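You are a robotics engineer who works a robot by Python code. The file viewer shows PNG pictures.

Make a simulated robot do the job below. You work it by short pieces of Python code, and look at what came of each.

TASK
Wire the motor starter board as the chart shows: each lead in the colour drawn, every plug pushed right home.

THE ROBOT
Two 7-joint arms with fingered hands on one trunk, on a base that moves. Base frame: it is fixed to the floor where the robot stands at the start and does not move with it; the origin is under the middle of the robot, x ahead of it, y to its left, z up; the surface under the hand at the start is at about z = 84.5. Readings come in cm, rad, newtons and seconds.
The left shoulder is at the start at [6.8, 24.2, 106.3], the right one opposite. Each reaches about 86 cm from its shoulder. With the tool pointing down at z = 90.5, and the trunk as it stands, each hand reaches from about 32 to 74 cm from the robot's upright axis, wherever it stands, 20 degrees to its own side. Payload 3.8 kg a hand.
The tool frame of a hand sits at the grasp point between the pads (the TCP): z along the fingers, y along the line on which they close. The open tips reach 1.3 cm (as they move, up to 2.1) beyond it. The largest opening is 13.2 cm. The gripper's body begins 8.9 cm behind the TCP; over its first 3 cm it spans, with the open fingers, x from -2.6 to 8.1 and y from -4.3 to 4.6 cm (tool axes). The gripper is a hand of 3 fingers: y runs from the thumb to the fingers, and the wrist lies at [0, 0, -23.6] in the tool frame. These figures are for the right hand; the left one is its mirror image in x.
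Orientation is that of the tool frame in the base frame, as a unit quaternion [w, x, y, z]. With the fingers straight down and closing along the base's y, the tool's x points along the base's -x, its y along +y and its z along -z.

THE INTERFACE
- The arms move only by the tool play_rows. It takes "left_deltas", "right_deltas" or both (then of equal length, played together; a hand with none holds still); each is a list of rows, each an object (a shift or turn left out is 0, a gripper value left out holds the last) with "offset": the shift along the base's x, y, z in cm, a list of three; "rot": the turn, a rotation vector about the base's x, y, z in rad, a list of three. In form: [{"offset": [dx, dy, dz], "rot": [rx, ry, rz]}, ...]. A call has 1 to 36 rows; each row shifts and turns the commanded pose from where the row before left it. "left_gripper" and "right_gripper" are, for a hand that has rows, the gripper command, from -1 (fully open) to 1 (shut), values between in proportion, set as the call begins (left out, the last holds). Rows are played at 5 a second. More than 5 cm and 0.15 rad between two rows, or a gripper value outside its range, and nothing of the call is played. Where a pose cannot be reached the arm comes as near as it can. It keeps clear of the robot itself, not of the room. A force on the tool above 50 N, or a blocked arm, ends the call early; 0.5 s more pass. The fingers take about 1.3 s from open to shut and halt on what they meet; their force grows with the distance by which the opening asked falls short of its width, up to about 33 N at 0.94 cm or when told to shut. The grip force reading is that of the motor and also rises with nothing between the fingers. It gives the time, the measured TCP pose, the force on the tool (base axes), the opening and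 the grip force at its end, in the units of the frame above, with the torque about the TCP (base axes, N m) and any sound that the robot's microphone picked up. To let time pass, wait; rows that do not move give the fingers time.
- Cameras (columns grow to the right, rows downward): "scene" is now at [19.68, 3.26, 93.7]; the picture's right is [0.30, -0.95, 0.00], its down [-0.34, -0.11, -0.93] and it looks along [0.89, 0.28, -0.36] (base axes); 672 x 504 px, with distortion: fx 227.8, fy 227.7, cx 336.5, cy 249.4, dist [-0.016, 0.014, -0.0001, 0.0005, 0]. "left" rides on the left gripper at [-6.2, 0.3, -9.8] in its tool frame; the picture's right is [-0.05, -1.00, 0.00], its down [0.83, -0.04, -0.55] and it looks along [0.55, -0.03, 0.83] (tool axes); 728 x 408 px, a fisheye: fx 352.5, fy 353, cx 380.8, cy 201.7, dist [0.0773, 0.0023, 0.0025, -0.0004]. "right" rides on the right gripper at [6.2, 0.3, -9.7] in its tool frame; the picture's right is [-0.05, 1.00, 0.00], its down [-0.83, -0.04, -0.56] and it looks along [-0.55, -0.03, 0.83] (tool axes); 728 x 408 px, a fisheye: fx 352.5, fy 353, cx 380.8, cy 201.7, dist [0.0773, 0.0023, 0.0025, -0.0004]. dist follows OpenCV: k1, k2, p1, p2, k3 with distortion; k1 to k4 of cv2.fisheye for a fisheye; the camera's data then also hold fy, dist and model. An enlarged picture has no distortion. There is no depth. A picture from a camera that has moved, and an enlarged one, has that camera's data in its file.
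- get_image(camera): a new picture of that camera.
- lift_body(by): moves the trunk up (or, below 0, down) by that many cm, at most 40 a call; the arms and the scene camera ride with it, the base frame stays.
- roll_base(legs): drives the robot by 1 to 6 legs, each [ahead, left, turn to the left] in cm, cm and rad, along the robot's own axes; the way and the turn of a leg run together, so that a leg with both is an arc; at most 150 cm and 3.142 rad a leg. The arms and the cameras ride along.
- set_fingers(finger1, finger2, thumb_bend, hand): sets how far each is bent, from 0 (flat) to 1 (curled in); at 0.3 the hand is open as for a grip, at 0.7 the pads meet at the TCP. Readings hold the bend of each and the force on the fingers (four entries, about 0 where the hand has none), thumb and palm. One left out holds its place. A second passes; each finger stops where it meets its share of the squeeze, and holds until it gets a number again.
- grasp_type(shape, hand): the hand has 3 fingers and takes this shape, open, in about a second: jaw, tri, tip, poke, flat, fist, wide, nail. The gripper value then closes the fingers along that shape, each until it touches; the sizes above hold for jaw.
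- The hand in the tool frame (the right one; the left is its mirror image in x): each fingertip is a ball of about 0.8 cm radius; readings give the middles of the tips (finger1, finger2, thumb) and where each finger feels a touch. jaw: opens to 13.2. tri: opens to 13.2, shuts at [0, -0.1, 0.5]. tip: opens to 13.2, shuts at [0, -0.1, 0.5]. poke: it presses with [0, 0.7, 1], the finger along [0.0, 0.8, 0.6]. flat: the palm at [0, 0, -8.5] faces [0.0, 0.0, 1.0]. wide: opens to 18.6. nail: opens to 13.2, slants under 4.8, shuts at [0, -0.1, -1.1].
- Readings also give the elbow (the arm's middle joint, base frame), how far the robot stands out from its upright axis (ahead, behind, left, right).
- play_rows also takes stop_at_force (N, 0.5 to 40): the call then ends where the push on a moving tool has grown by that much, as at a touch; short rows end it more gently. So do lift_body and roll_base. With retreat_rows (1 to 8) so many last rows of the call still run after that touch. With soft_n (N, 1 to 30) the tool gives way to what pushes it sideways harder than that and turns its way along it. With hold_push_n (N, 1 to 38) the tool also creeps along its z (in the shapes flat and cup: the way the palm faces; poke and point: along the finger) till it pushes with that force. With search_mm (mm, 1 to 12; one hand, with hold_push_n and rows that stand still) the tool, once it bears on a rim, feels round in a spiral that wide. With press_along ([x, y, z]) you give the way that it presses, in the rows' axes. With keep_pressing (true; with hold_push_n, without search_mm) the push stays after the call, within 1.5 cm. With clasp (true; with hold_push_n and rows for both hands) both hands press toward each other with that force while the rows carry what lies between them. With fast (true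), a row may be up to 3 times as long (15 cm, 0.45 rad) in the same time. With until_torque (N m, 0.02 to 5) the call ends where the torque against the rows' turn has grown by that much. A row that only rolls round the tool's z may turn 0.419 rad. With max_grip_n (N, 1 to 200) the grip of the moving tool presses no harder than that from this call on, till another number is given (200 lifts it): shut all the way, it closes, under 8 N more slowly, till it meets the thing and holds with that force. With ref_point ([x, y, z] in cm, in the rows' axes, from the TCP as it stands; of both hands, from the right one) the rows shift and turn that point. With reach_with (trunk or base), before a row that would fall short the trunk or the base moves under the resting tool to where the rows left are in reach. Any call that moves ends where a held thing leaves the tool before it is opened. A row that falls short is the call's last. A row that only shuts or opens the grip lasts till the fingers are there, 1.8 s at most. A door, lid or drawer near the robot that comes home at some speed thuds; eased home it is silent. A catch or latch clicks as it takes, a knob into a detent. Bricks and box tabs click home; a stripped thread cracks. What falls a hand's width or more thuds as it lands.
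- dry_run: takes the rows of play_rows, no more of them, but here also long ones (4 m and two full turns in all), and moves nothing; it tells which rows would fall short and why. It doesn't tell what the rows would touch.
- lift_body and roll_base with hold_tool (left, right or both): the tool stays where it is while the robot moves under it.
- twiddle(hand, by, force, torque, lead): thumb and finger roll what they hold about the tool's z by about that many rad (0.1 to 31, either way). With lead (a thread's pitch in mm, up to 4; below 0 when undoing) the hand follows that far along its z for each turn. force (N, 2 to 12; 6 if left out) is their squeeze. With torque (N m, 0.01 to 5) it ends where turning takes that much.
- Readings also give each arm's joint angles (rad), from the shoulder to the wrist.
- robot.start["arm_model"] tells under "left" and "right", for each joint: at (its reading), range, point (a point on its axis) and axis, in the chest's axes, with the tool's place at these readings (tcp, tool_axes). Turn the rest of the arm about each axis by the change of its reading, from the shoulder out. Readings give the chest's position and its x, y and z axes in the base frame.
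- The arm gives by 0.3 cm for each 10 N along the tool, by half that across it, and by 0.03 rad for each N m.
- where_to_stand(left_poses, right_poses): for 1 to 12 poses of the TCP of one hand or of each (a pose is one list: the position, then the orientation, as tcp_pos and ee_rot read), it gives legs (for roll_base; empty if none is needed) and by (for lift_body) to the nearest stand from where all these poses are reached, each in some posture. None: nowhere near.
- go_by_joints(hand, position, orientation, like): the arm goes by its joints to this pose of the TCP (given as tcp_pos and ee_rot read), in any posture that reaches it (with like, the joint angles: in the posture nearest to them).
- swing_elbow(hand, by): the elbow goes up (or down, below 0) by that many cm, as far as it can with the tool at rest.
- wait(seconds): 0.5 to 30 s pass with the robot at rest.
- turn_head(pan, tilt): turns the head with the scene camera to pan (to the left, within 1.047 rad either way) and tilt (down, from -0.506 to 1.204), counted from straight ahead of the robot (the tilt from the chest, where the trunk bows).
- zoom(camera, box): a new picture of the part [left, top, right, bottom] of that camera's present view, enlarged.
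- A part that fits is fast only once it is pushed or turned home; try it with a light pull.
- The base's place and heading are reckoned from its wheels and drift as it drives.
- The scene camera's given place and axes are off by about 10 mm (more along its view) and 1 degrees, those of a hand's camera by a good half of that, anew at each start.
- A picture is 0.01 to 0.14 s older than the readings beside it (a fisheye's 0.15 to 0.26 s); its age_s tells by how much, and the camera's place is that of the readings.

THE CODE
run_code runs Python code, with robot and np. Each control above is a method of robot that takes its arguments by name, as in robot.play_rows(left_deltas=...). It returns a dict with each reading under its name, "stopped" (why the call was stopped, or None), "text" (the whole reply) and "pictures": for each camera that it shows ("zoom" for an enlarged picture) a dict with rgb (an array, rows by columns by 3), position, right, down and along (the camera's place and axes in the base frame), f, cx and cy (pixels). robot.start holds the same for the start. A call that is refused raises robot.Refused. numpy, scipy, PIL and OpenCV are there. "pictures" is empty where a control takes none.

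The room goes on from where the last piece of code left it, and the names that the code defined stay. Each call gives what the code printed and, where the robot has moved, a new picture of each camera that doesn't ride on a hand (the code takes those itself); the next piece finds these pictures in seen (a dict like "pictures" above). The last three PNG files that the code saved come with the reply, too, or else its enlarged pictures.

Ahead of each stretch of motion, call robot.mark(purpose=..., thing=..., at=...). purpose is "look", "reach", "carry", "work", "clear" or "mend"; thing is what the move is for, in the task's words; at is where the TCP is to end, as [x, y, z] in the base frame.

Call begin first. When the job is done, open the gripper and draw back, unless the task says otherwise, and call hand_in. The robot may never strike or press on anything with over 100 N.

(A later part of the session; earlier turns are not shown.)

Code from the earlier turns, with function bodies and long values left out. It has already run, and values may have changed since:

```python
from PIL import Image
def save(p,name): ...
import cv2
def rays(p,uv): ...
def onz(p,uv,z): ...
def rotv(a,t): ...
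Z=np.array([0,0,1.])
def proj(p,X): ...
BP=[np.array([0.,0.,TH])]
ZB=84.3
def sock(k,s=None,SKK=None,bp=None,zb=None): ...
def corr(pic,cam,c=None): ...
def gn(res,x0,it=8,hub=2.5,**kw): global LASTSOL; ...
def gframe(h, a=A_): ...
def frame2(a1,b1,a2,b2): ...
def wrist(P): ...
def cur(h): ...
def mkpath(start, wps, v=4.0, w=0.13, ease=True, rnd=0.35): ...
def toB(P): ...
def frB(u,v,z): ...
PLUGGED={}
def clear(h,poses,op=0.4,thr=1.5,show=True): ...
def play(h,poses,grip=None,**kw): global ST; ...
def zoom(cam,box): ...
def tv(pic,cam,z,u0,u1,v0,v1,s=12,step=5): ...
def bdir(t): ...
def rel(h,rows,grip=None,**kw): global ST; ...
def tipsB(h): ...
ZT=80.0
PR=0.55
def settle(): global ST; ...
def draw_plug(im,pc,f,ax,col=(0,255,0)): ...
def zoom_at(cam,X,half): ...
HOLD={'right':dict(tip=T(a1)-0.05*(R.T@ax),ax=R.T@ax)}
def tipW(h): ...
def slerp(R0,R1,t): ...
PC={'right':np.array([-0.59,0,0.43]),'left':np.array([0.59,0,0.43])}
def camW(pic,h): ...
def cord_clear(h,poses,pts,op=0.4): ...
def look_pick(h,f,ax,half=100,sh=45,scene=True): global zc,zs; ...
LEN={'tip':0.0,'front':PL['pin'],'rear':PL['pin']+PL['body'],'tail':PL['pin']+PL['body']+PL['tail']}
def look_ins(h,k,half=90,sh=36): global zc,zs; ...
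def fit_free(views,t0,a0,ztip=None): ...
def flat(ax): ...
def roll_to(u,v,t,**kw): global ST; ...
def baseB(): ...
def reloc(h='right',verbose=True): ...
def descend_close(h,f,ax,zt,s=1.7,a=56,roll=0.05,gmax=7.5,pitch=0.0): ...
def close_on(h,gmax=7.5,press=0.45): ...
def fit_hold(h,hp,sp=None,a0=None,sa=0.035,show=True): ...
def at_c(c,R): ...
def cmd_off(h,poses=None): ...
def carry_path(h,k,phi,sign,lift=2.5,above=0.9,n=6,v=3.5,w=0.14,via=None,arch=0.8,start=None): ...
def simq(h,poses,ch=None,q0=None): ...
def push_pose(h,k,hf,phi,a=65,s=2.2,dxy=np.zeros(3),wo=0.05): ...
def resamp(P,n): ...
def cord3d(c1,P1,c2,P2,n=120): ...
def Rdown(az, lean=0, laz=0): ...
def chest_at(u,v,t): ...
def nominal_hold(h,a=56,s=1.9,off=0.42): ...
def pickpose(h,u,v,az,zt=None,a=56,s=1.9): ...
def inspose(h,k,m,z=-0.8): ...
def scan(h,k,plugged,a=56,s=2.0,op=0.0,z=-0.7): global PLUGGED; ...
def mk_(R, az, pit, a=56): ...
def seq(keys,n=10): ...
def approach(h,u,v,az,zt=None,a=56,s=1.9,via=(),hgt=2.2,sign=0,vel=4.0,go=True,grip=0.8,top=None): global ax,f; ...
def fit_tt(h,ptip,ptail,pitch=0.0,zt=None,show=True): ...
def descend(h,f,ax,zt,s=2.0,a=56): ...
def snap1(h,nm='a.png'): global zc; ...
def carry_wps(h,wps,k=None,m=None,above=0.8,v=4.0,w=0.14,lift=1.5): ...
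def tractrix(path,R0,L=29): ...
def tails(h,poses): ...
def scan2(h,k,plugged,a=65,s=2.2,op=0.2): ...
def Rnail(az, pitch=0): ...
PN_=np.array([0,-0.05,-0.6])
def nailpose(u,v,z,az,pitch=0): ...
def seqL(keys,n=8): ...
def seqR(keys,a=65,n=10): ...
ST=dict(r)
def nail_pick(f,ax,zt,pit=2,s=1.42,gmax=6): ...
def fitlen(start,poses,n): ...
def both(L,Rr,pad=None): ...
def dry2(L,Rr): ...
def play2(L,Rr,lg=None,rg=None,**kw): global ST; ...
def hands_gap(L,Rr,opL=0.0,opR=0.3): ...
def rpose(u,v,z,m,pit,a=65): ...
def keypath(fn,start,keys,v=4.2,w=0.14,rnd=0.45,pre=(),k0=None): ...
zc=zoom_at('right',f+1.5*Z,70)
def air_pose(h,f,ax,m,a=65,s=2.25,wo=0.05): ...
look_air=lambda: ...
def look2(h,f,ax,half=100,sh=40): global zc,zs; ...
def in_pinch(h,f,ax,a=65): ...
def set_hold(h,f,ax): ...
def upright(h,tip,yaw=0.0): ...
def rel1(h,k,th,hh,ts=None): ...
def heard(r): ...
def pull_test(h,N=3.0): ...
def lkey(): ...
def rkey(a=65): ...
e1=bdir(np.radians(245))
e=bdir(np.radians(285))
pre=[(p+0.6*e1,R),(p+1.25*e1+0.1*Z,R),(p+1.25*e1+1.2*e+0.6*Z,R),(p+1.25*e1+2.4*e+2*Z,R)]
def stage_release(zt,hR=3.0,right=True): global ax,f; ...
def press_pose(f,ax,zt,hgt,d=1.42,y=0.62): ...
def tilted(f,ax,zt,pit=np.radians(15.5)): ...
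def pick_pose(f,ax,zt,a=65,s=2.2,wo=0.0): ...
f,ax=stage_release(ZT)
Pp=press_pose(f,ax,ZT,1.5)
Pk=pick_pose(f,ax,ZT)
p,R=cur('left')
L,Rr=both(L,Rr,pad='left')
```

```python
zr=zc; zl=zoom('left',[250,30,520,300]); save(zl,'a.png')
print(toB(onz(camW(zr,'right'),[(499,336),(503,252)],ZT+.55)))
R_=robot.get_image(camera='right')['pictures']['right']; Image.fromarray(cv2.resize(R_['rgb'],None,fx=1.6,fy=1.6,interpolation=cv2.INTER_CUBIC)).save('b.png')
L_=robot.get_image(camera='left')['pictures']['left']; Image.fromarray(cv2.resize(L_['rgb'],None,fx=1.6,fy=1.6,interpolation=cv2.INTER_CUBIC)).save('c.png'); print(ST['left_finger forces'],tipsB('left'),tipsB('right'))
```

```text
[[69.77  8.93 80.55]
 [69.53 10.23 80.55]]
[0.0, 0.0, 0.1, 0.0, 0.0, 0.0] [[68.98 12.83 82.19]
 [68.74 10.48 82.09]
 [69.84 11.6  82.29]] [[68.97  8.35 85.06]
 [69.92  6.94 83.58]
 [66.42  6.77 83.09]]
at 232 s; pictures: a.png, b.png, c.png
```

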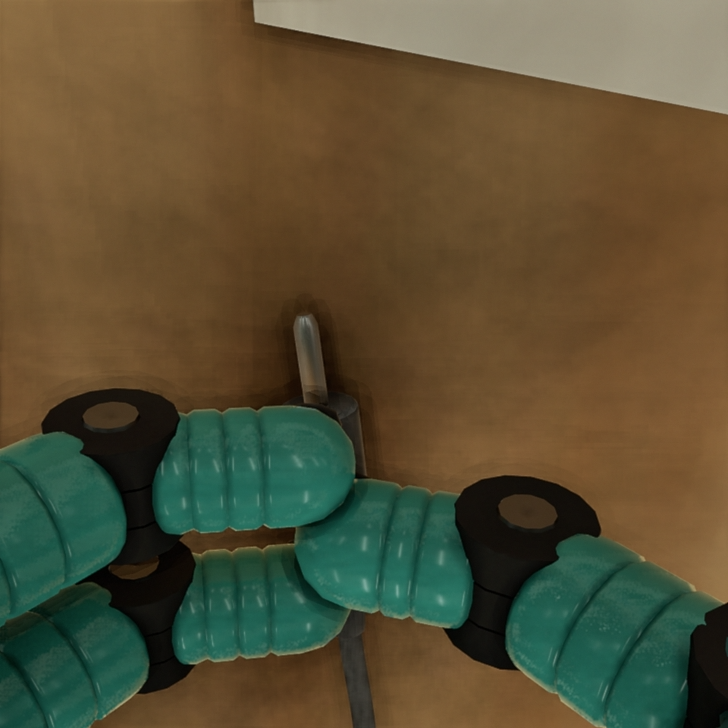

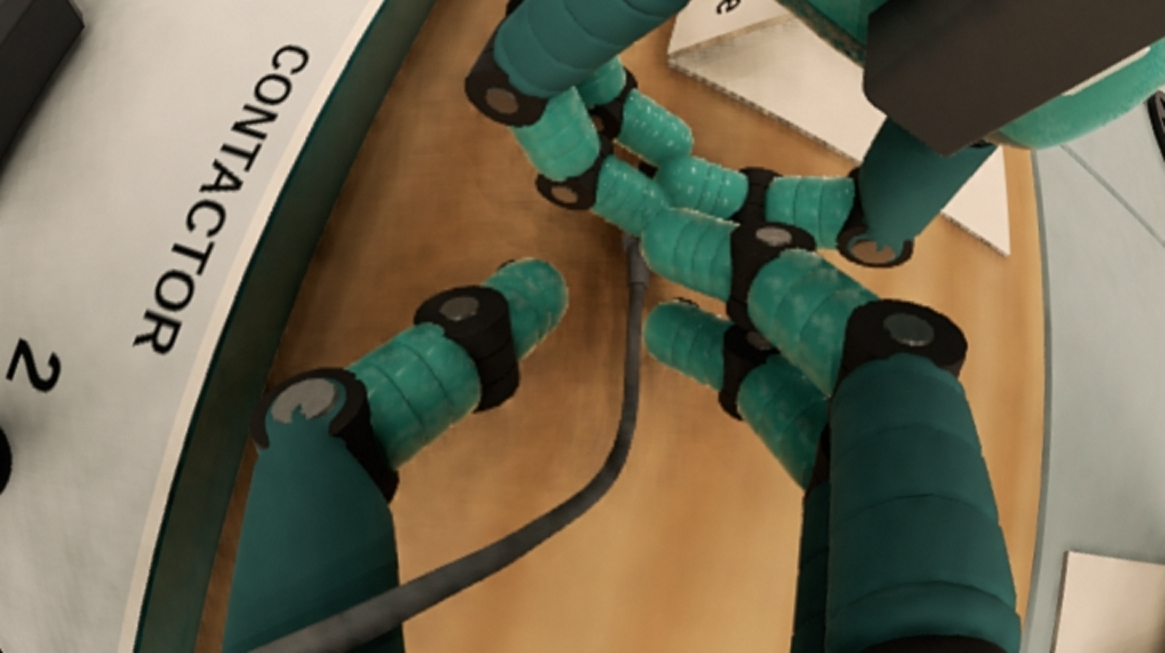

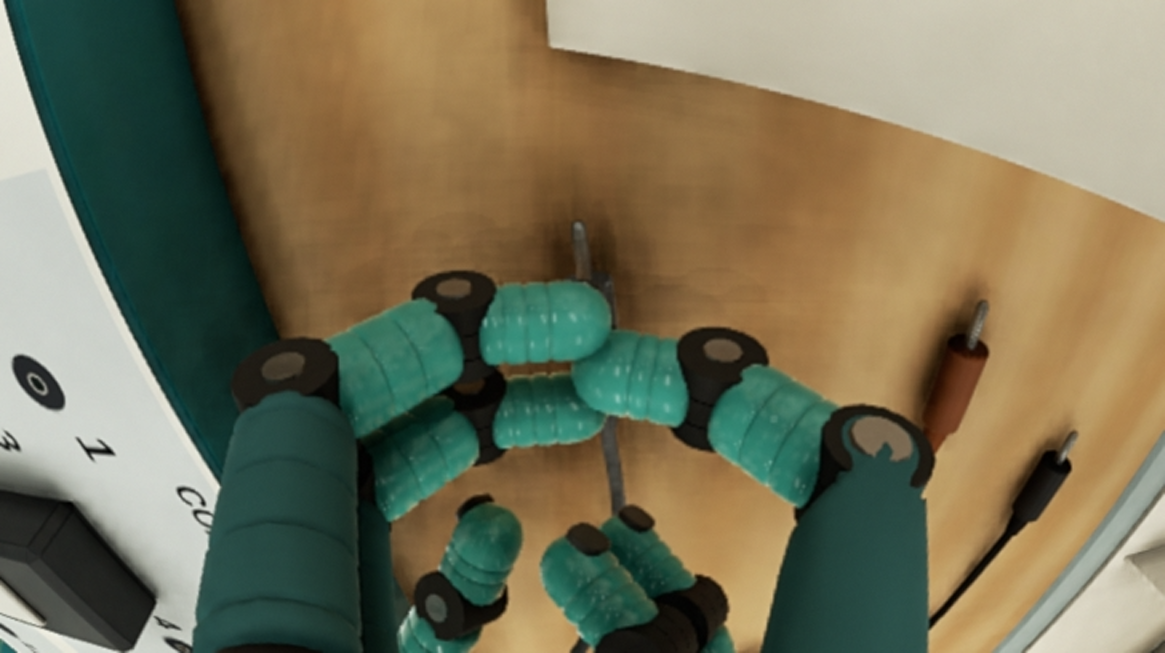

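```python
p,R=cur('right')
Rr=keypath(rpose,(p,R),[(68.5,0,86,87,16),(70,-8,90.5,87,20),(72,-9,95,87,24)],v=3.0)
p,R=cur('left'); L=[(p+0.6*Z,R),(p+1.3*Z,R)]; L,Rr=both(L,Rr,pad='left'); clear('right',Rr,0.3)
if dry2(L,Rr):
    robot.mark(purpose='mend',thing='grey cord over the thumb',at=[float(x) for x in Rr[-1][0]])
    play2(L,Rr); settle()
    R_=robot.get_image(camera='right')['pictures']['right']; Image.fromarray(cv2.resize(R_['rgb'],None,fx=1.6,fy=1.6,interpolation=cv2.INTER_CUBIC)).save('b.png')
    zl=zoom('left',[250,60,520,330]); save(zl,'a.png')
```

```text
clear {'board': (1.26, 'thumb', 0)}
every row is in reach
stopped: None t 234.1
  left err [-0.04 -0.07  0.08] w 0.03 fF [0.1, 0.0, 0.0, 0.0, 0.0, 0.0] q [ 1.93  0.96 -1.47  1.33 -1.46  1.41  0.73]
  right err [-0.02  0.06 -0.29] w 1.47 fF [0.0, 0.0, 0.0, 0.0, 0.0, 0.0] q [ 1.87  0.85 -1.08  1.16  2.03 -1.24  0.18]
at 235 s; pictures: scene, b.png, a.png
```

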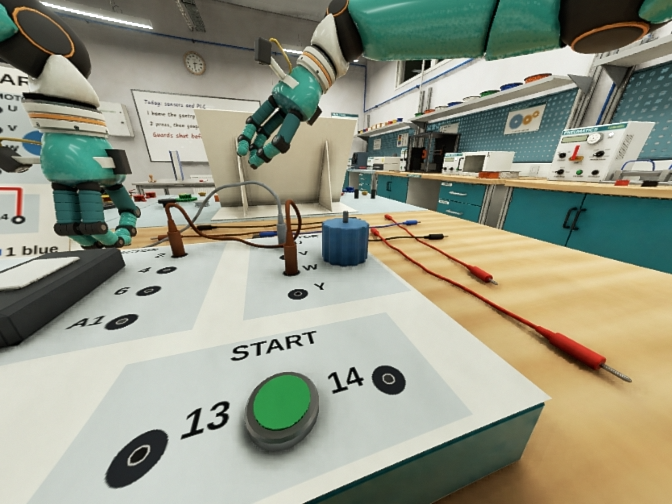

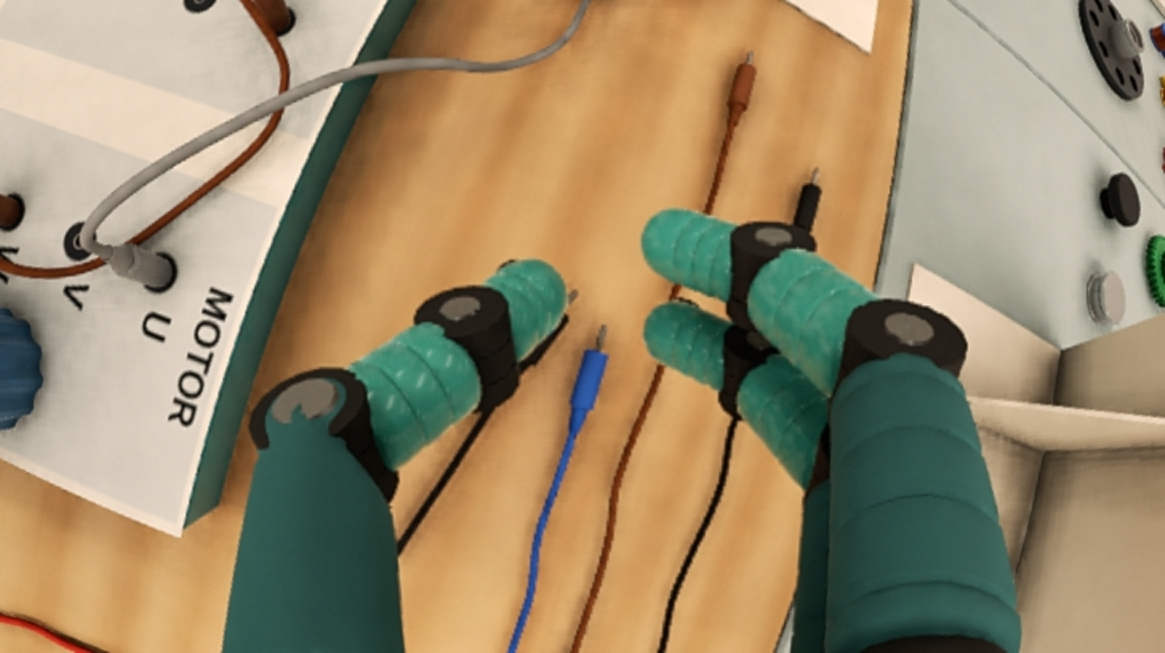

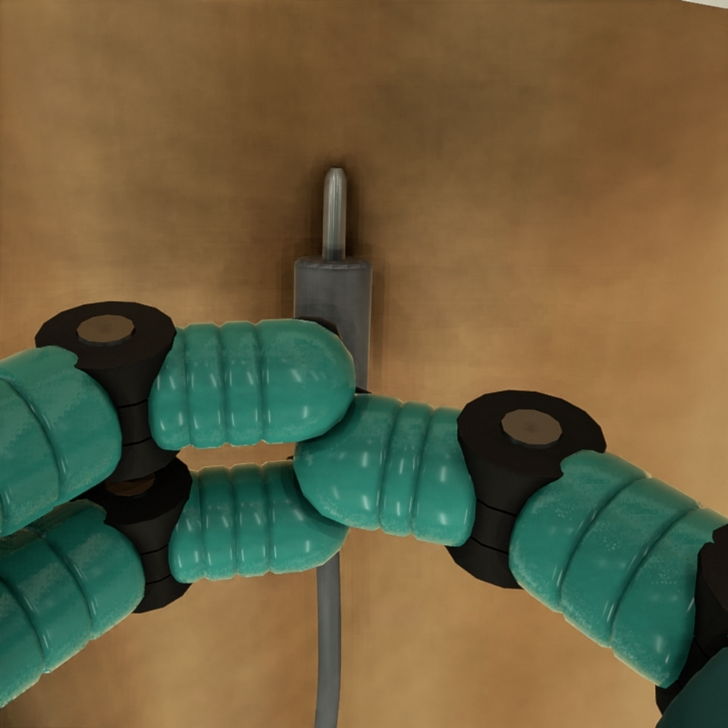

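```python
def fit_dir(h,pic,ptip,pother,zt,zo=0.55):
    pc=camW(pic,h); a=onz(pc,[ptip],zt+PR)[0]; b=onz(pc,[pother],zt+zo)[0]; ax=flat(a-b); f=a-1.38*ax
    print('front',toB(f)[0],'az',round(np.degrees(np.arctan2(ax[1],ax[0])-BP[-1][2]),1)); Image.fromarray(draw_plug(pic['rgb'].copy(),pc,f,ax)).save('a.png'); return f,ax
f,ax=fit_dir('left',zl,(335,167),(328,560),ZT,0.45)
def press_pose(f,ax,zt,hgt,d=1.42,y=0.36,daz=0,roll=0):
    az=np.degrees(np.arctan2(ax[1],ax[0])-BP[-1][2])+daz; R=Rnail(az,0); R=rotv(R[:,0],np.radians(roll))@R; c=f+d*ax; c[2]=zt+hgt
    return c-R@np.array([1.2,y-0.1,-0.27]),R
for daz,roll in ((0,0),(-5,7),(-8,7),(-8,-7)):
    Pp=press_pose(f,ax,ZT,0.45,daz=daz,roll=roll); print(daz,roll,toB(wrist(Pp))[0]); clear('left',[Pp],-0.5,thr=2.5); hands_gap([Pp],[pick_pose(f,ax,ZT)],-0.5)
L_=robot.get_image(camera='left')['pictures']['left']; Image.fromarray(np.array(tv(L_,'left',ZT+0.1,58,84,0,26,24,2))).save('b.png')
```

```text
front [69.44 12.99 80.55] az 86.0
0 0 [ 69.88  15.59 103.78]
clear {'table': (-1.02, 'f1', 0), 'chart': (-0.61, 'f1', 0)}
hands gap (1.1, 'f2', 'f1', 0)
-5 7 [ 67.17  15.99 103.64]
clear {'table': (-1.08, 'f1', 0), 'chart': (-0.83, 'f1', 0)}
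hands gap (1.4, 'f2', 'f1', 0)
-8 7 [ 67.26  16.12 103.64]
clear {'table': (-1.08, 'f1', 0), 'chart': (-0.88, 'f1', 0)}
hands gap (1.4, 'thumb', 'f1', 0)
-8 -7 [ 72.82  14.94 103.57]
clear {'table': (-1.05, 'thumb', 0), 'chart': (-1.88, 'cam', 0)}
hands gap (1.1, 'f2', 'f1', 0)
at 235 s; pictures: a.png, b.png
```

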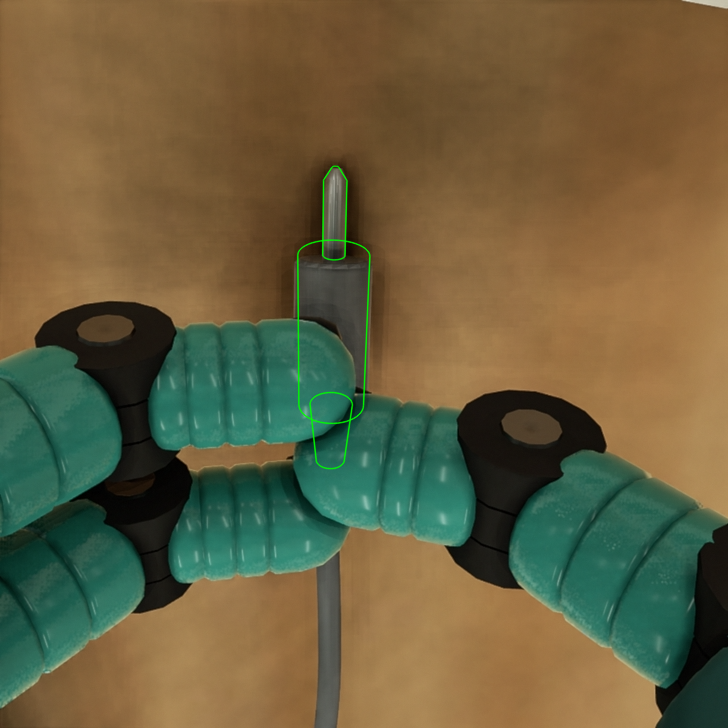

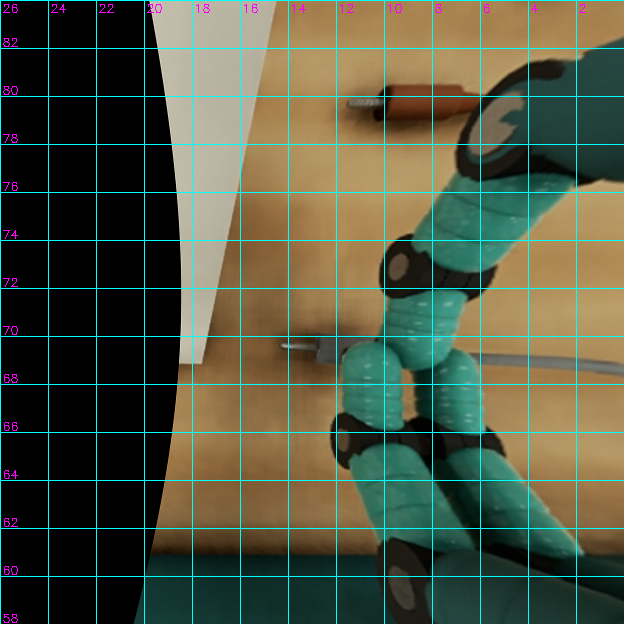

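```python
zl=zoom('left',[320,100,430,330]); pc=camW(zl,'left'); print(zl['rgb'].shape)
tp0=proj(pc,f+1.38*ax)[0]; ims=[]
for pit in (0,10,16,25):
    pr=np.radians(pit); zt_=ZT+PR*np.cos(pr)-1.38*np.sin(pr) if pit<15.5 else ZT+0.15
    t=onz(pc,[tp0],zt_)[0]; a_=flat(ax)*np.cos(pr)-Z*np.sin(pr); ims.append(draw_plug(zl['rgb'].copy(),pc,t-1.38*a_,a_))
Image.fromarray(np.hstack(ims)).save('a.png')
z2=zoom('right',[300,0,420,90]); save(z2,'b.png')
```

```text
(728, 728, 3)
at 235 s; pictures: b.png
```

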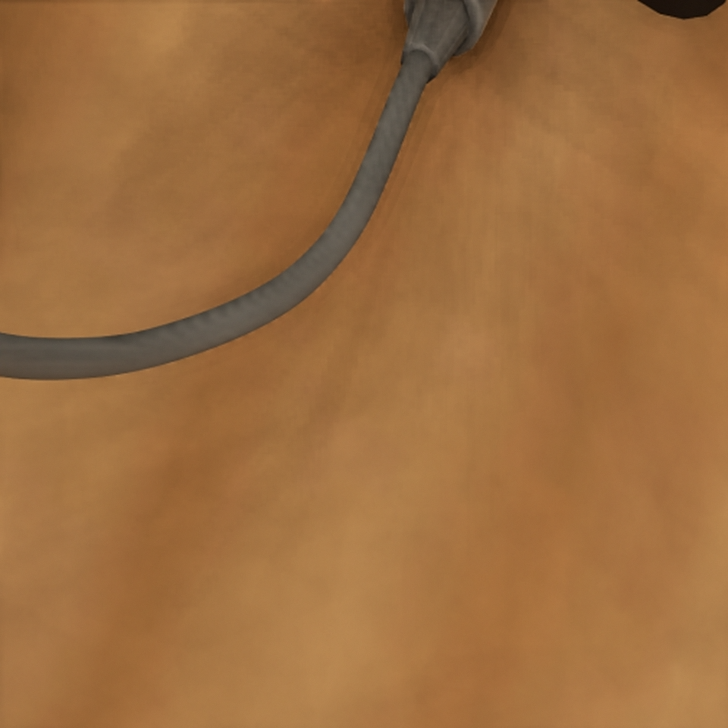

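```python
Image.fromarray(np.hstack([im[:,214:514] for im in ims])).save('c.png')
# tail end in right zoom; line of the plug in the left view gives the vertical plane
pr_=camW(z2,'right'); d=rays(pr_,(419,62))[0]; 
for z in (0.55,1.0,1.5,2.0):
    X=pr_['position']+d*(ZT+z-pr_['position'][2])/d[2]; print(z,toB(X)[0])
```

```text
0.55 [69.42 10.19 80.55]
1.0 [69.41  9.83 81.  ]
1.5 [69.4   9.42 81.5 ]
2.0 [69.39  9.02 82.  ]
at 235 s; pictures: c.png
```

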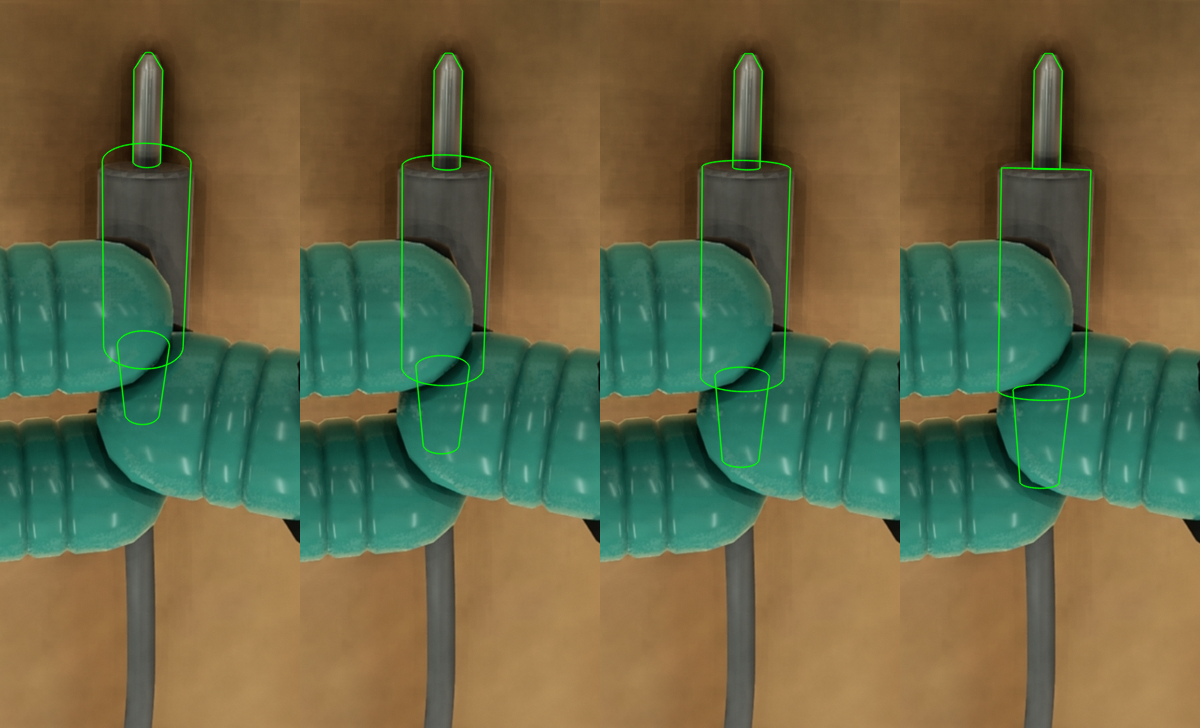

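```python
zc=zoom('right',[30,0,400,200]); save(zc,'a.png'); zs=zoom_at('scene',frB(62,0,87),80); save(zs,'b.png')
```

```text
at 235 s; pictures: a.png, b.png
```

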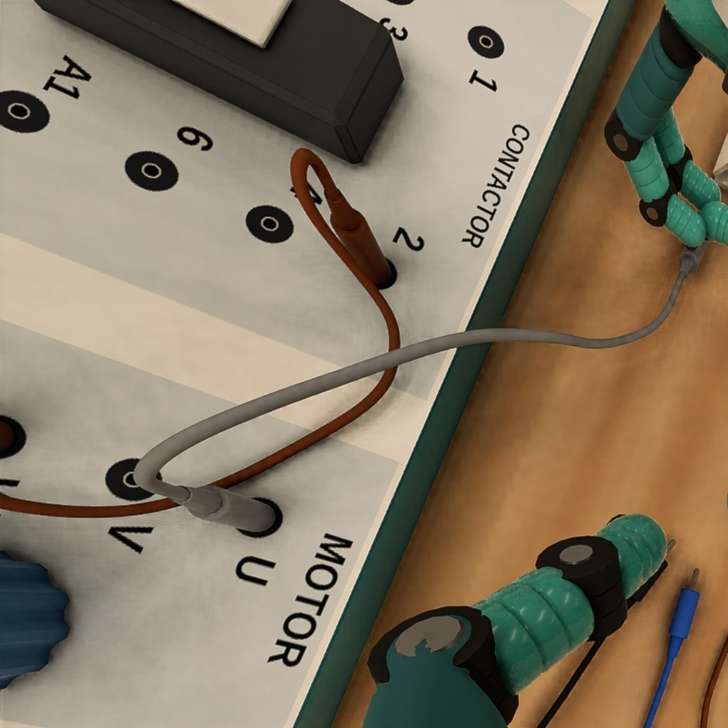

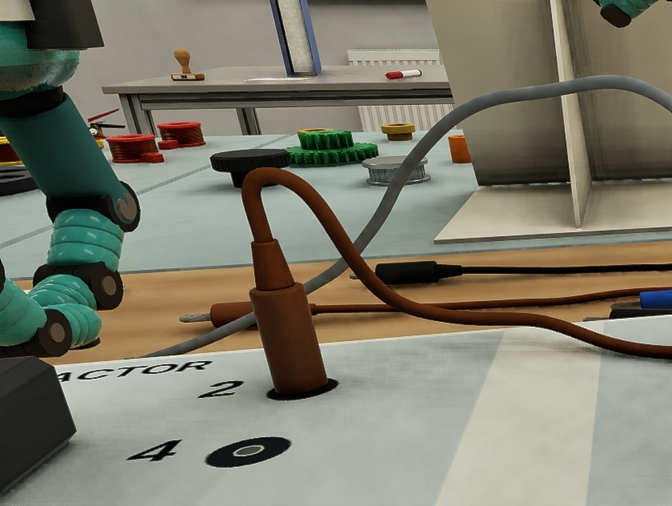

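```python
Xg=cord3d(camW(zc,'right'),[(684,275),(665,315),(620,343),(560,340),(490,335),(400,355),(300,390),(200,432)],corr(zs,'scene'),[(140,358),(200,342),(260,315),(330,275),(375,225),(420,150),(480,100),(600,82),(670,98)])
print(np.round(toB(Xg),1).tolist())
pr=np.radians(20); t=onz(pc,[tp0],ZT+0.15)[0]; ax=flat(ax)*np.cos(pr)-Z*np.sin(pr); f=t-1.38*ax
def tilt_pose(f,ax,a=65,s=2.2,wo=0.0,roll=0):
    p_,n_,w_=gframe('right',np.radians(a)); R=rotv(ax,np.radians(roll))@frame2(p_,w_,ax,Z); return f-s*ax-wo*(R@w_)-R@PC['right'],R
for a in (65,58,52):
    for roll in (0,15,-15):
        Pk=tilt_pose(f,ax,a,roll=roll); print(a,roll,toB(wrist(Pk))[0],end=' '); cord_clear('right',[Pk],Xg[2:],0.3); clear('right',[Pk],0.3)
```

```text
[[69.5, 9.0, 81.9], [69.6, 8.0, 82.1], [69.5, 6.9, 82.4], [69.3, 5.8, 82.9], [69.0, 4.7, 83.4], [68.7, 3.5, 83.9], [68.3, 2.4, 84.6], [67.7, 1.3, 85.5], [67.2, 0.4, 86.4], [66.8, -0.4, 87.4], [66.1, -1.3, 88.5], [65.3, -2.1, 89.5], [64.7, -2.8, 90.2], [64.0, -3.5, 90.7], [63.5, -4.1, 91.1], [63.0, -4.8, 91.4], [62.6, -5.4, 91.7], [62.1, -6.0, 91.8], [61.7, -6.5, 91.9], [61.3, -7.1, 92.0], [60.9, -7.6, 92.0], [60.5, -8.0, 92.0], [60.1, -8.5, 92.0], [59.7, -9.0, 92.0], [59.2, -9.5, 91.9]]
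65 0 [67.85 -5.7  98.73] cord [(0.4, 'palm')]
clear {'table': (0.47, 'thumb', 0)}
65 15 [70.59 -5.99 98.46] cord [(0.9, 'palm')]
clear {'table': (0.38, 'f2', 0)}
65 -15 [65.1  -5.66 98.32] cord [(-0.2, 'palm')]
clear {'table': (0.06, 'thumb', 0)}
58 0 [ 68.    -3.47 100.63] cord [(1.9, 'palm')]
clear {'table': (0.5, 'thumb', 0)}
58 15 [ 71.4   -3.83 100.28] cord [(2.3, 'palm')]
clear {'table': (0.36, 'f2', 0)}
58 -15 [ 64.6   -3.41 100.14] cord [(1.5, 'palm')]
clear {'table': (0.09, 'thumb', 0)}
52 0 [ 68.15  -1.38 102.03] cord [(2.7, 'thumb')]
clear {'table': (0.53, 'thumb', 0)}
52 15 [ 72.07  -1.8  101.61] cord [(2.8, 'thumb')]
clear {'table': (0.33, 'f2', 0)}
52 -15 [ 64.22  -1.31 101.47] cord [(2.7, 'thumb')]
clear {'table': (0.12, 'thumb', 0)}
at 235 s; pictures: none, as the robot has not moved
```

```python
Pk=tilt_pose(f,ax,60,2.2,0,5)
Rr=mkpath(cur('right'),[(Pk[0]+11*Z+1.5*bdir(0)-5*flat(ax),Pk[1]),(Pk[0]+6*Z-0.5*flat(ax),Pk[1]),(Pk[0]+2.5*Z,Pk[1])],v=3.2)
L=keypath(nailpose,cur('left'),[(67.5,13,88,85,0),(61,22,101,80,0)],v=4.0); L,Rr=both(L,Rr,pad='left'); clear('left',L,0,thr=3); clear('right',Rr,0.3); hands_gap(L,Rr); cord_clear('right',Rr,Xg[2:],0.3)
if dry2(L,Rr):
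    robot.mark(purpose='reach',thing='grey lead plug for socket 6',at=[float(x) for x in Pk[0]])
    play2(L,Rr,lg=0.7); settle(); look_pick('right',f,ax,100,scene=False)
    zl=zoom_at('left',f-1.2*ax,45); Image.fromarray(draw_plug(zl['rgb'].copy(),camW(zl,'left'),f,ax)).save('b.png')
```

```text
clear {}
clear {}
hands gap (10.2, 'thumb', 'cam', 7)
cord [(7.2, 'thumb'), (5.6, 'thumb'), (4.5, 'thumb'), (4.1, 'thumb'), (4.7, 'thumb'), (5.3, 'thumb'), (5.7, 'thumb'), (5.3, 'palm'), (4.0, 'palm'), (3.3, 'palm')]
every row is in reach
stopped: None t 237.0
  left err [-0.15  0.28  0.22] w 1.88 fF [0.0, 0.0, 0.0, 0.0, 0.0, 0.1] q [ 2.17  1.4  -1.36  1.64 -1.26  1.73  0.6 ]
  right err [0.07 0.1  0.02] w 1.47 fF [0.0, 0.0, 0.0, 0.1, 0.0, 0.0] q [ 1.9   0.35 -1.23  0.86  1.94 -1.01  0.34]
hand px tip,rear,tail [414.84 221.47 336.19 484.2  309.41 573.65]
at 237 s; pictures: scene, a.png, b.png
```

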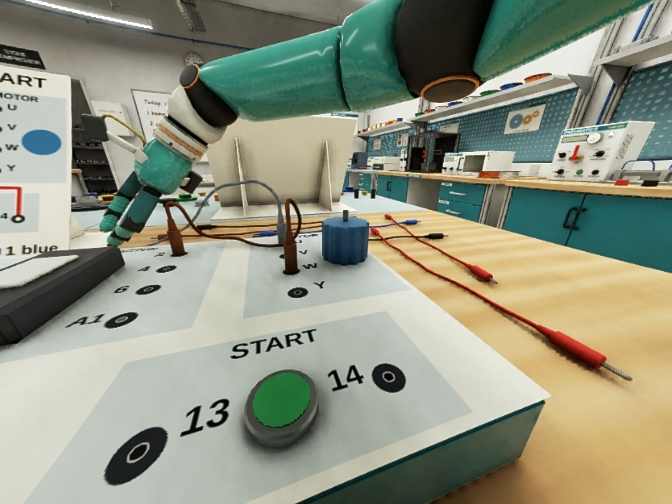

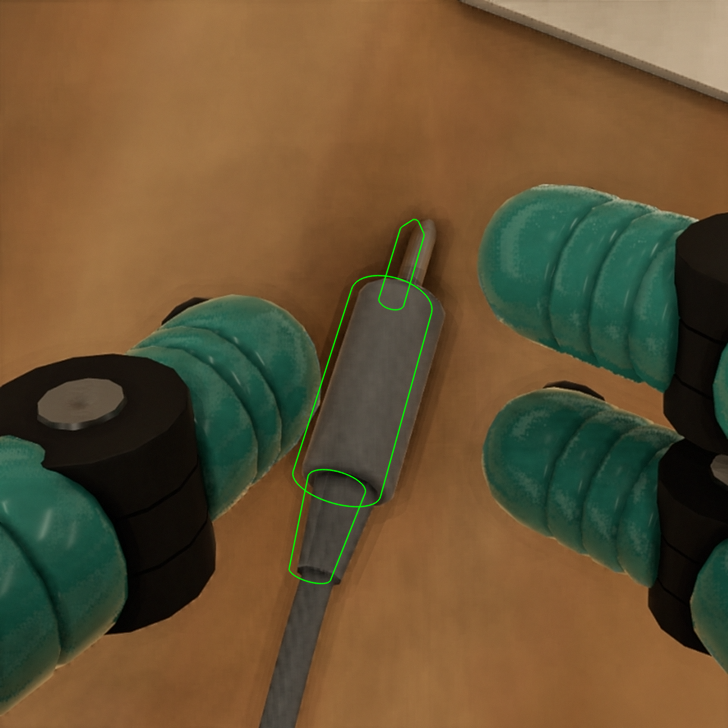

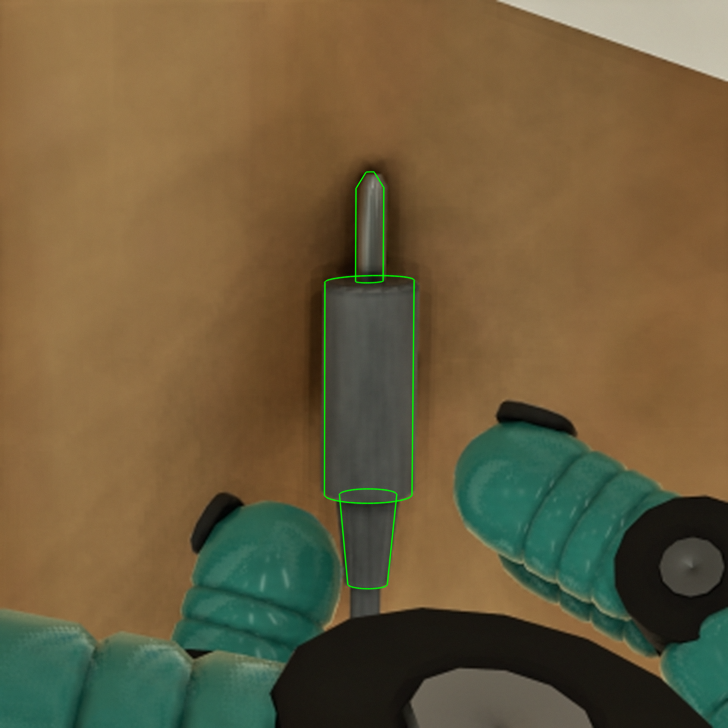

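```python
h='right'
f,ax=fit_free([(camW(zc,h),{'tip':(429,220),'rear':(346,487),'tail':(319,575)},.03),(camW(zl,'left'),{'tip':(373,172),'rear':(368,497),'tail':(367,587)},.15)],f+1.38*ax,ax,ztip=ZT+0.15)
Pk=tilt_pose(f,ax,60,2.2,0.05,5); p,R=cur(h); print(Pk[0]-p)
poses=[(Pk[0]+1.6*Z+0.3*(p-Pk[0])*[1,1,0],slerp(R,Pk[1],.7)),(Pk[0]+0.8*Z,Pk[1]),(Pk[0]+0.3*Z,Pk[1]),Pk]
r=play(h,poses,stop_at_force=4.0); settle(); print(tipsB(h)[:,2]-ZT,ST['right_finger forces']); in_pinch(h,f,ax,60); look_pick('right',f,ax,100,scene=False)
```

```text
tip [69.69 14.27 80.21] az 85.5 pitch 18.5 res [ 0.  -0.4  0.4  0.  -0.4 -0.3  0.2  1.  -0.3  0.8 -0.6  0.7 -0.7  0.7]
[ 0.05 -0.06 -2.59]
stopped: None t 239.1 err [-0.11 -0.14  0.11] 0.005 F [0.4, 0.7, -0.2] w 1.47 q [ 1.85  0.35 -1.23  0.87  1.92 -0.96  0.32] elbow [ 47.89 -26.73 102.52]
[2.79 1.44 1.28] [0.1, 0.0, 0.0, 0.0, 0.1, 0.0]
front in pinch (p,n,w) [2.34 0.14 0.02] axis [1. 0. 0.]
hand px tip,rear,tail [426.62 204.48 344.09 506.65 315.23 612.31]
at 240 s; pictures: scene, a.png
```

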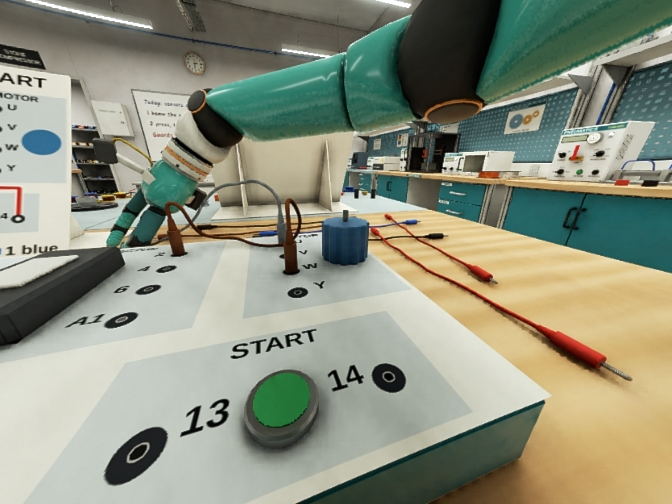

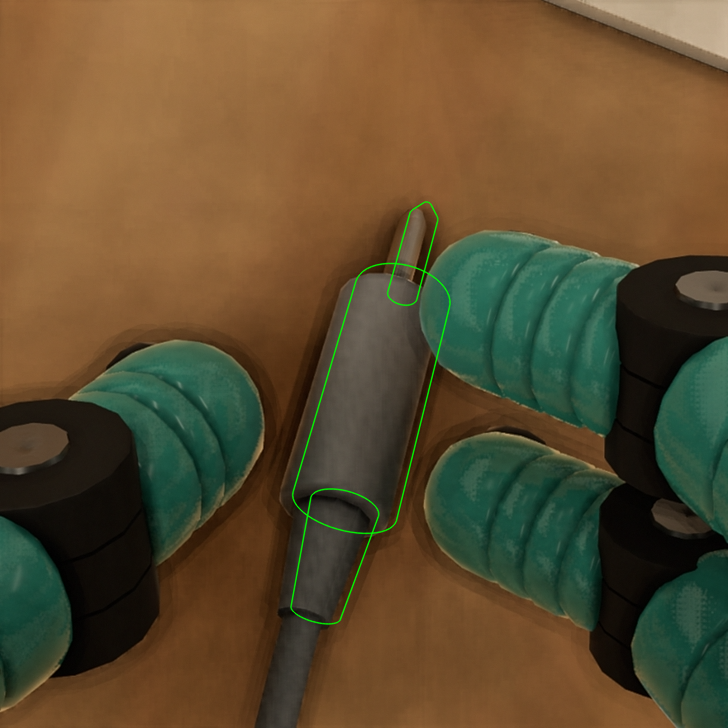

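```python
r=rel(h,[-0.1*Z]+[np.zeros(3)]*3,grip=1.0,max_grip_n=26); settle(); print(ST['right_fingertips'],ST['right_finger forces'],ST.get('right_touch')); look_pick('right',f,ax,100,scene=False)
zl=zoom_at('left',f-1.2*ax,45); Image.fromarray(draw_plug(zl['rgb'].copy(),camW(zl,'left'),f,ax)).save('b.png')
```

```text
stopped: None t 240.9 posB [69.03 10.97 82.  ] F [0.5, -0.3, -0.4] w 0.0 ff 25.7 fF [0.1, 19.1, 0.1, 0.0, 24.4, 0.0]
[[1.18, -0.22, 0.08], [-1.19, 1.39, 0.67], [0.01, -0.55, 0.29]] [0.0, 19.7, 0.0, 0.0, 25.5, 0.0] [None, [-0.97, 0.83, 0.61], [-0.15, -0.03, 0.43]]
hand px tip,rear,tail [416.86 212.78 334.29 516.77 305.38 623.17]
at 241 s; pictures: scene, a.png, b.png
```

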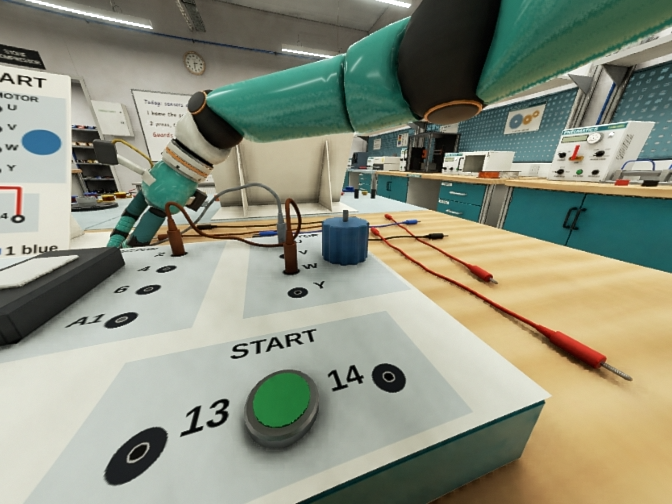

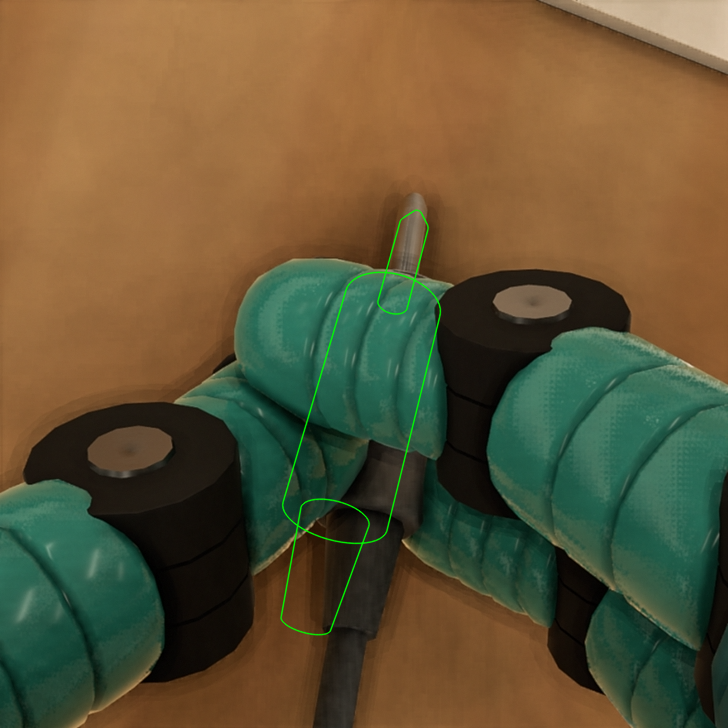

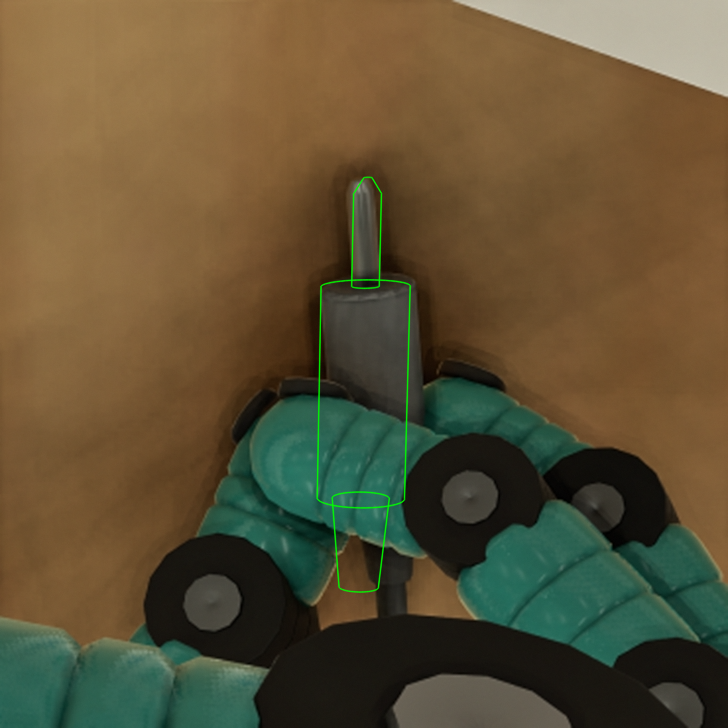

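```python
f,ax=fit_free([(camW(zc,h),{'tip':(416,193),'rear':(372,519),'tail':(351,632)},.03),(camW(zl,'left'),{'tip':(361,177),'front':(368,286),'tail':(391,576)},.08)],f+1.38*ax,ax); set_hold(h,f,ax)
for m in (185,200,215):
    poses=carry_wps(h,[(68.5,8,87,95,30),(63,-2,95.5,135,70),(52,-3,94.5,m-10,90),(49,0,92,m,90)],'6',m,v=3.5); print(simq(h,poses))
```

```text
tip [69.57 14.41 80.44] az 92.3 pitch 15.5 res [ 0.  -0.  -0.1 -1.1  0.3  0.5 -0.2  0.3 -0.1  0.5 -0.4  0.7  0.5]
front in pinch (p,n,w) [2.28 0.18 0.45] axis [ 0.98 -0.12  0.13]
tips dist,s [(1.91, 1.69), (1.1, 2.17), (1.22, 2.18)] tool ax [0.52 0.16 0.84]
19 rows
clear {}
every row is in reach
(array([ 2.36,  0.54, -1.6 ,  2.2 ,  1.21, -1.46,  0.26]), np.float64(0.02), np.float64(0.31))
21 rows
clear {}
every row is in reach
(array([ 2.3 ,  0.66, -1.58,  2.28,  1.11, -1.35, -0.  ]), np.float64(0.02), np.float64(0.23))
22 rows
clear {}
every row is in reach
(array([ 2.22,  0.78, -1.55,  2.32,  1.07, -1.22, -0.32]), np.float64(0.03), np.float64(0.19))
at 241 s; pictures: scene
```

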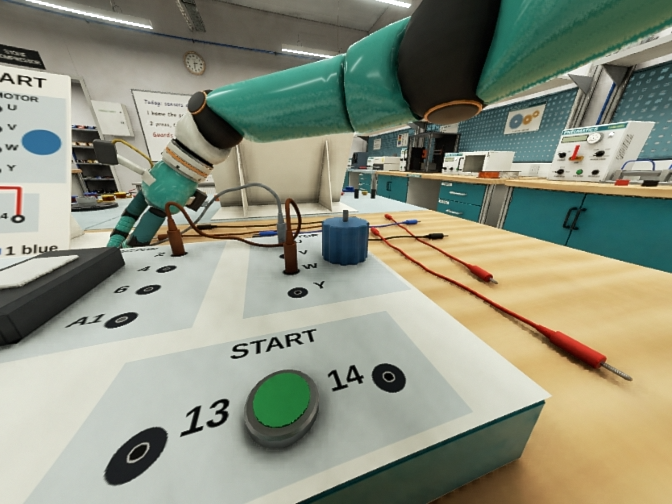

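```python
poses=carry_wps(h,[(68.5,8,87,95,30),(63,-2,95.5,130,70),(52,-3,94.5,172,90),(49,0,92,182,90)],'6',182,v=3.5)
robot.mark(purpose='carry',thing='grey lead plug to socket 6',at=[float(x) for x in poses[-1][0]])
r=play(h,poses); settle(); print(ST['right_fingertips'],ST['right_finger forces']); look_ins(h,'6',90,50)
```

```text
19 rows
clear {}
every row is in reach
stopped: None t 245.7 err [0.08 0.01 0.06] 0.008 F [-0.2, -0.1, -0.2] w 0.0 q [ 2.37  0.52 -1.61  2.18  1.24 -1.46  0.3 ] elbow [ 46.75 -27.66 120.24]
[[1.12, 0.11, 0.19], [-1.21, 1.26, 0.76], [0.01, -0.71, 0.44]] [0.1, 10.3, 0.0, 0.0, 12.4, 0.0]
tip px [353.17 349.67] tail px [284.17 827.72] socket px [364.47 281.35]
tip px [354.77 314.44] tail px [ 214.13 -131.7 ] socket px [372.04 381.27]
at 246 s; pictures: scene, a.png, b.png
```

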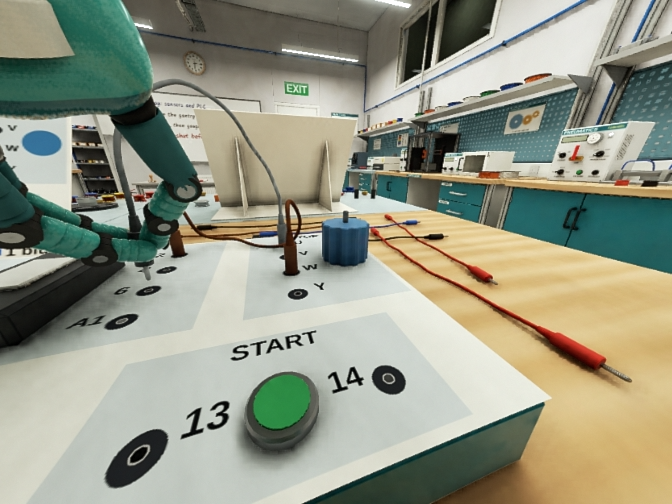

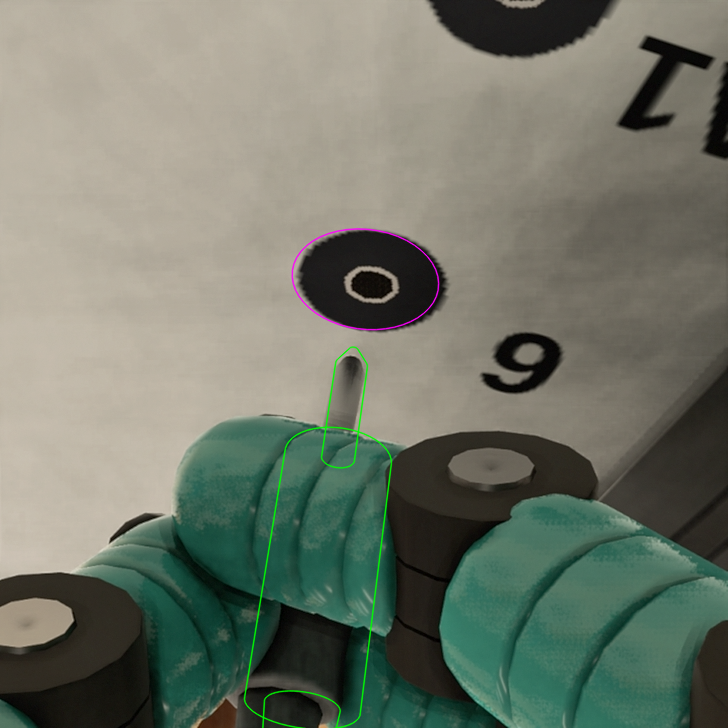

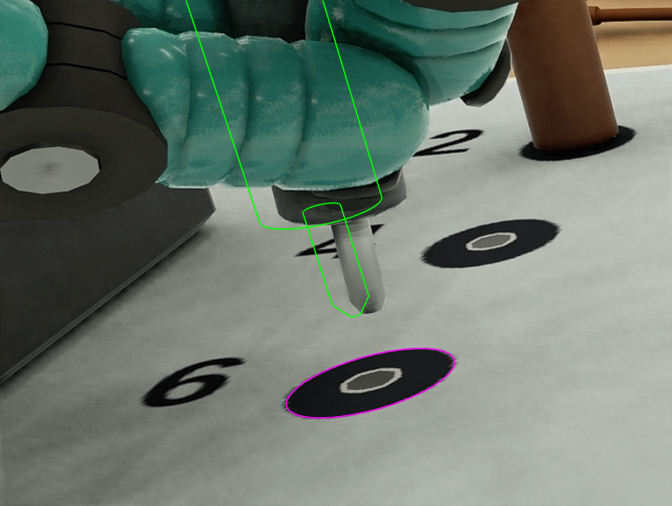

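```python
def align(h,k,hp,sp,hh,hs=None,a_prior=None):
    # fit the held plug with the hand camera anchored on the hole; returns the pose that stands it upright with its tip on the hole
    pc=camW(zc,h); off=sock(k)-onz(pc,[hh],ZB)[0]; pc['position']=pc['position']+off; views=[(pc,hp,.03)]
    if sp:
        ps=corr(zs,'scene')
        if hs is not None: ps['position']=ps['position']+sock(k)-onz(ps,[hs],ZB)[0]
        views.append((ps,sp,.04))
    t0,a0=tipW(h); t0=t0+off
    def res(x):
        t=x[:3]; a=x[3:]/np.linalg.norm(x[3:]); o=[[(np.linalg.norm(x[3:])-1)*100],(a-a0)/0.08,((t-3.6*a)-(t0-3.6*a0))/0.2]
        for cam,pts,sg in views:
            for n,px in pts.items():
                X=t-LEN[n]*a; o.append((proj(cam,X)[0]-px)/((sg if n=='tip' else 1.7*sg)*cam['f']/np.linalg.norm(X-cam['position'])))
        return np.concatenate(o)
    x=gn(res,np.r_[t0,a0],12,hub=5).x; a=x[3:]/np.linalg.norm(x[3:]); p,R=cur(h); HOLD[h]=dict(tip=R.T@(x[:3]-off-p),ax=R.T@a)
    Rb=rotv(Z,-BP[-1][2]); print('hole-tip',Rb@(sock(k)-x[:3]),'axis',Rb@a,'tilt',round(np.degrees(np.arccos(-a[2])),1),'res',np.round(res(x)[7:],1))
    return upright(h,sock(k)-off),x[2]-ZB
def enter(h,k,P,hgt,stop=4.0):
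    p,R=cur(h); zs_=[min(0.5,0.65*hgt),0.25,0.0,-0.3,-0.6,-0.85,-1.05,-1.2]
    r=play(h,[(P[0]+z*Z,P[1]) for z in zs_],stop_at_force=stop); dep=P[0][2]-cur(h)[0][2]; print('depth',round(dep,2),ST[h+'_finger forces']); return dep
P,hg=align(h,'6',{'tip':(352,354),'rear':(286,701)},{'tip':(373,313),'front':(347,212)},(372,285),(371,381))
robot.mark(purpose='work',thing='grey lead plug into socket 6',at=[float(x) for x in P[0]-1.38*Z])
dep=enter(h,'6',P,hg); look_ins(h,'6',90,50)
```

```text
hole-tip [-0.31  0.07 -0.74] axis [ 0.01  0.04 -1.  ] tilt 2.2 res [-0.9  0.1  0.  -0.5 -0.4  0.4 -0.7 -0.5]
stopped: stopped in row 7 (right hand): the force on the tool changed by as much as was asked; the commanded pose now lies on the row's line, as far along as the tool got t 248.1 err [-0.06 -0.04  0.61] 0.004 F [0.6, 0.1, -2.4] w 0.0 q [ 2.36  0.48 -1.63  2.16  1.24 -1.48  0.31] elbow [ 46.79 -26.04 119.43]
depth 0.59 [0.0, 14.9, 0.0, 0.2, 18.8, 0.0]
tip px [358.6  345.42] tail px [273.23 807.99] socket px [343.18 389.01]
tip px [357.47 311.75] tail px [ 217.2  -110.59] socket px [351.91 267.18]
at 248 s; pictures: scene, a.png, b.png
```

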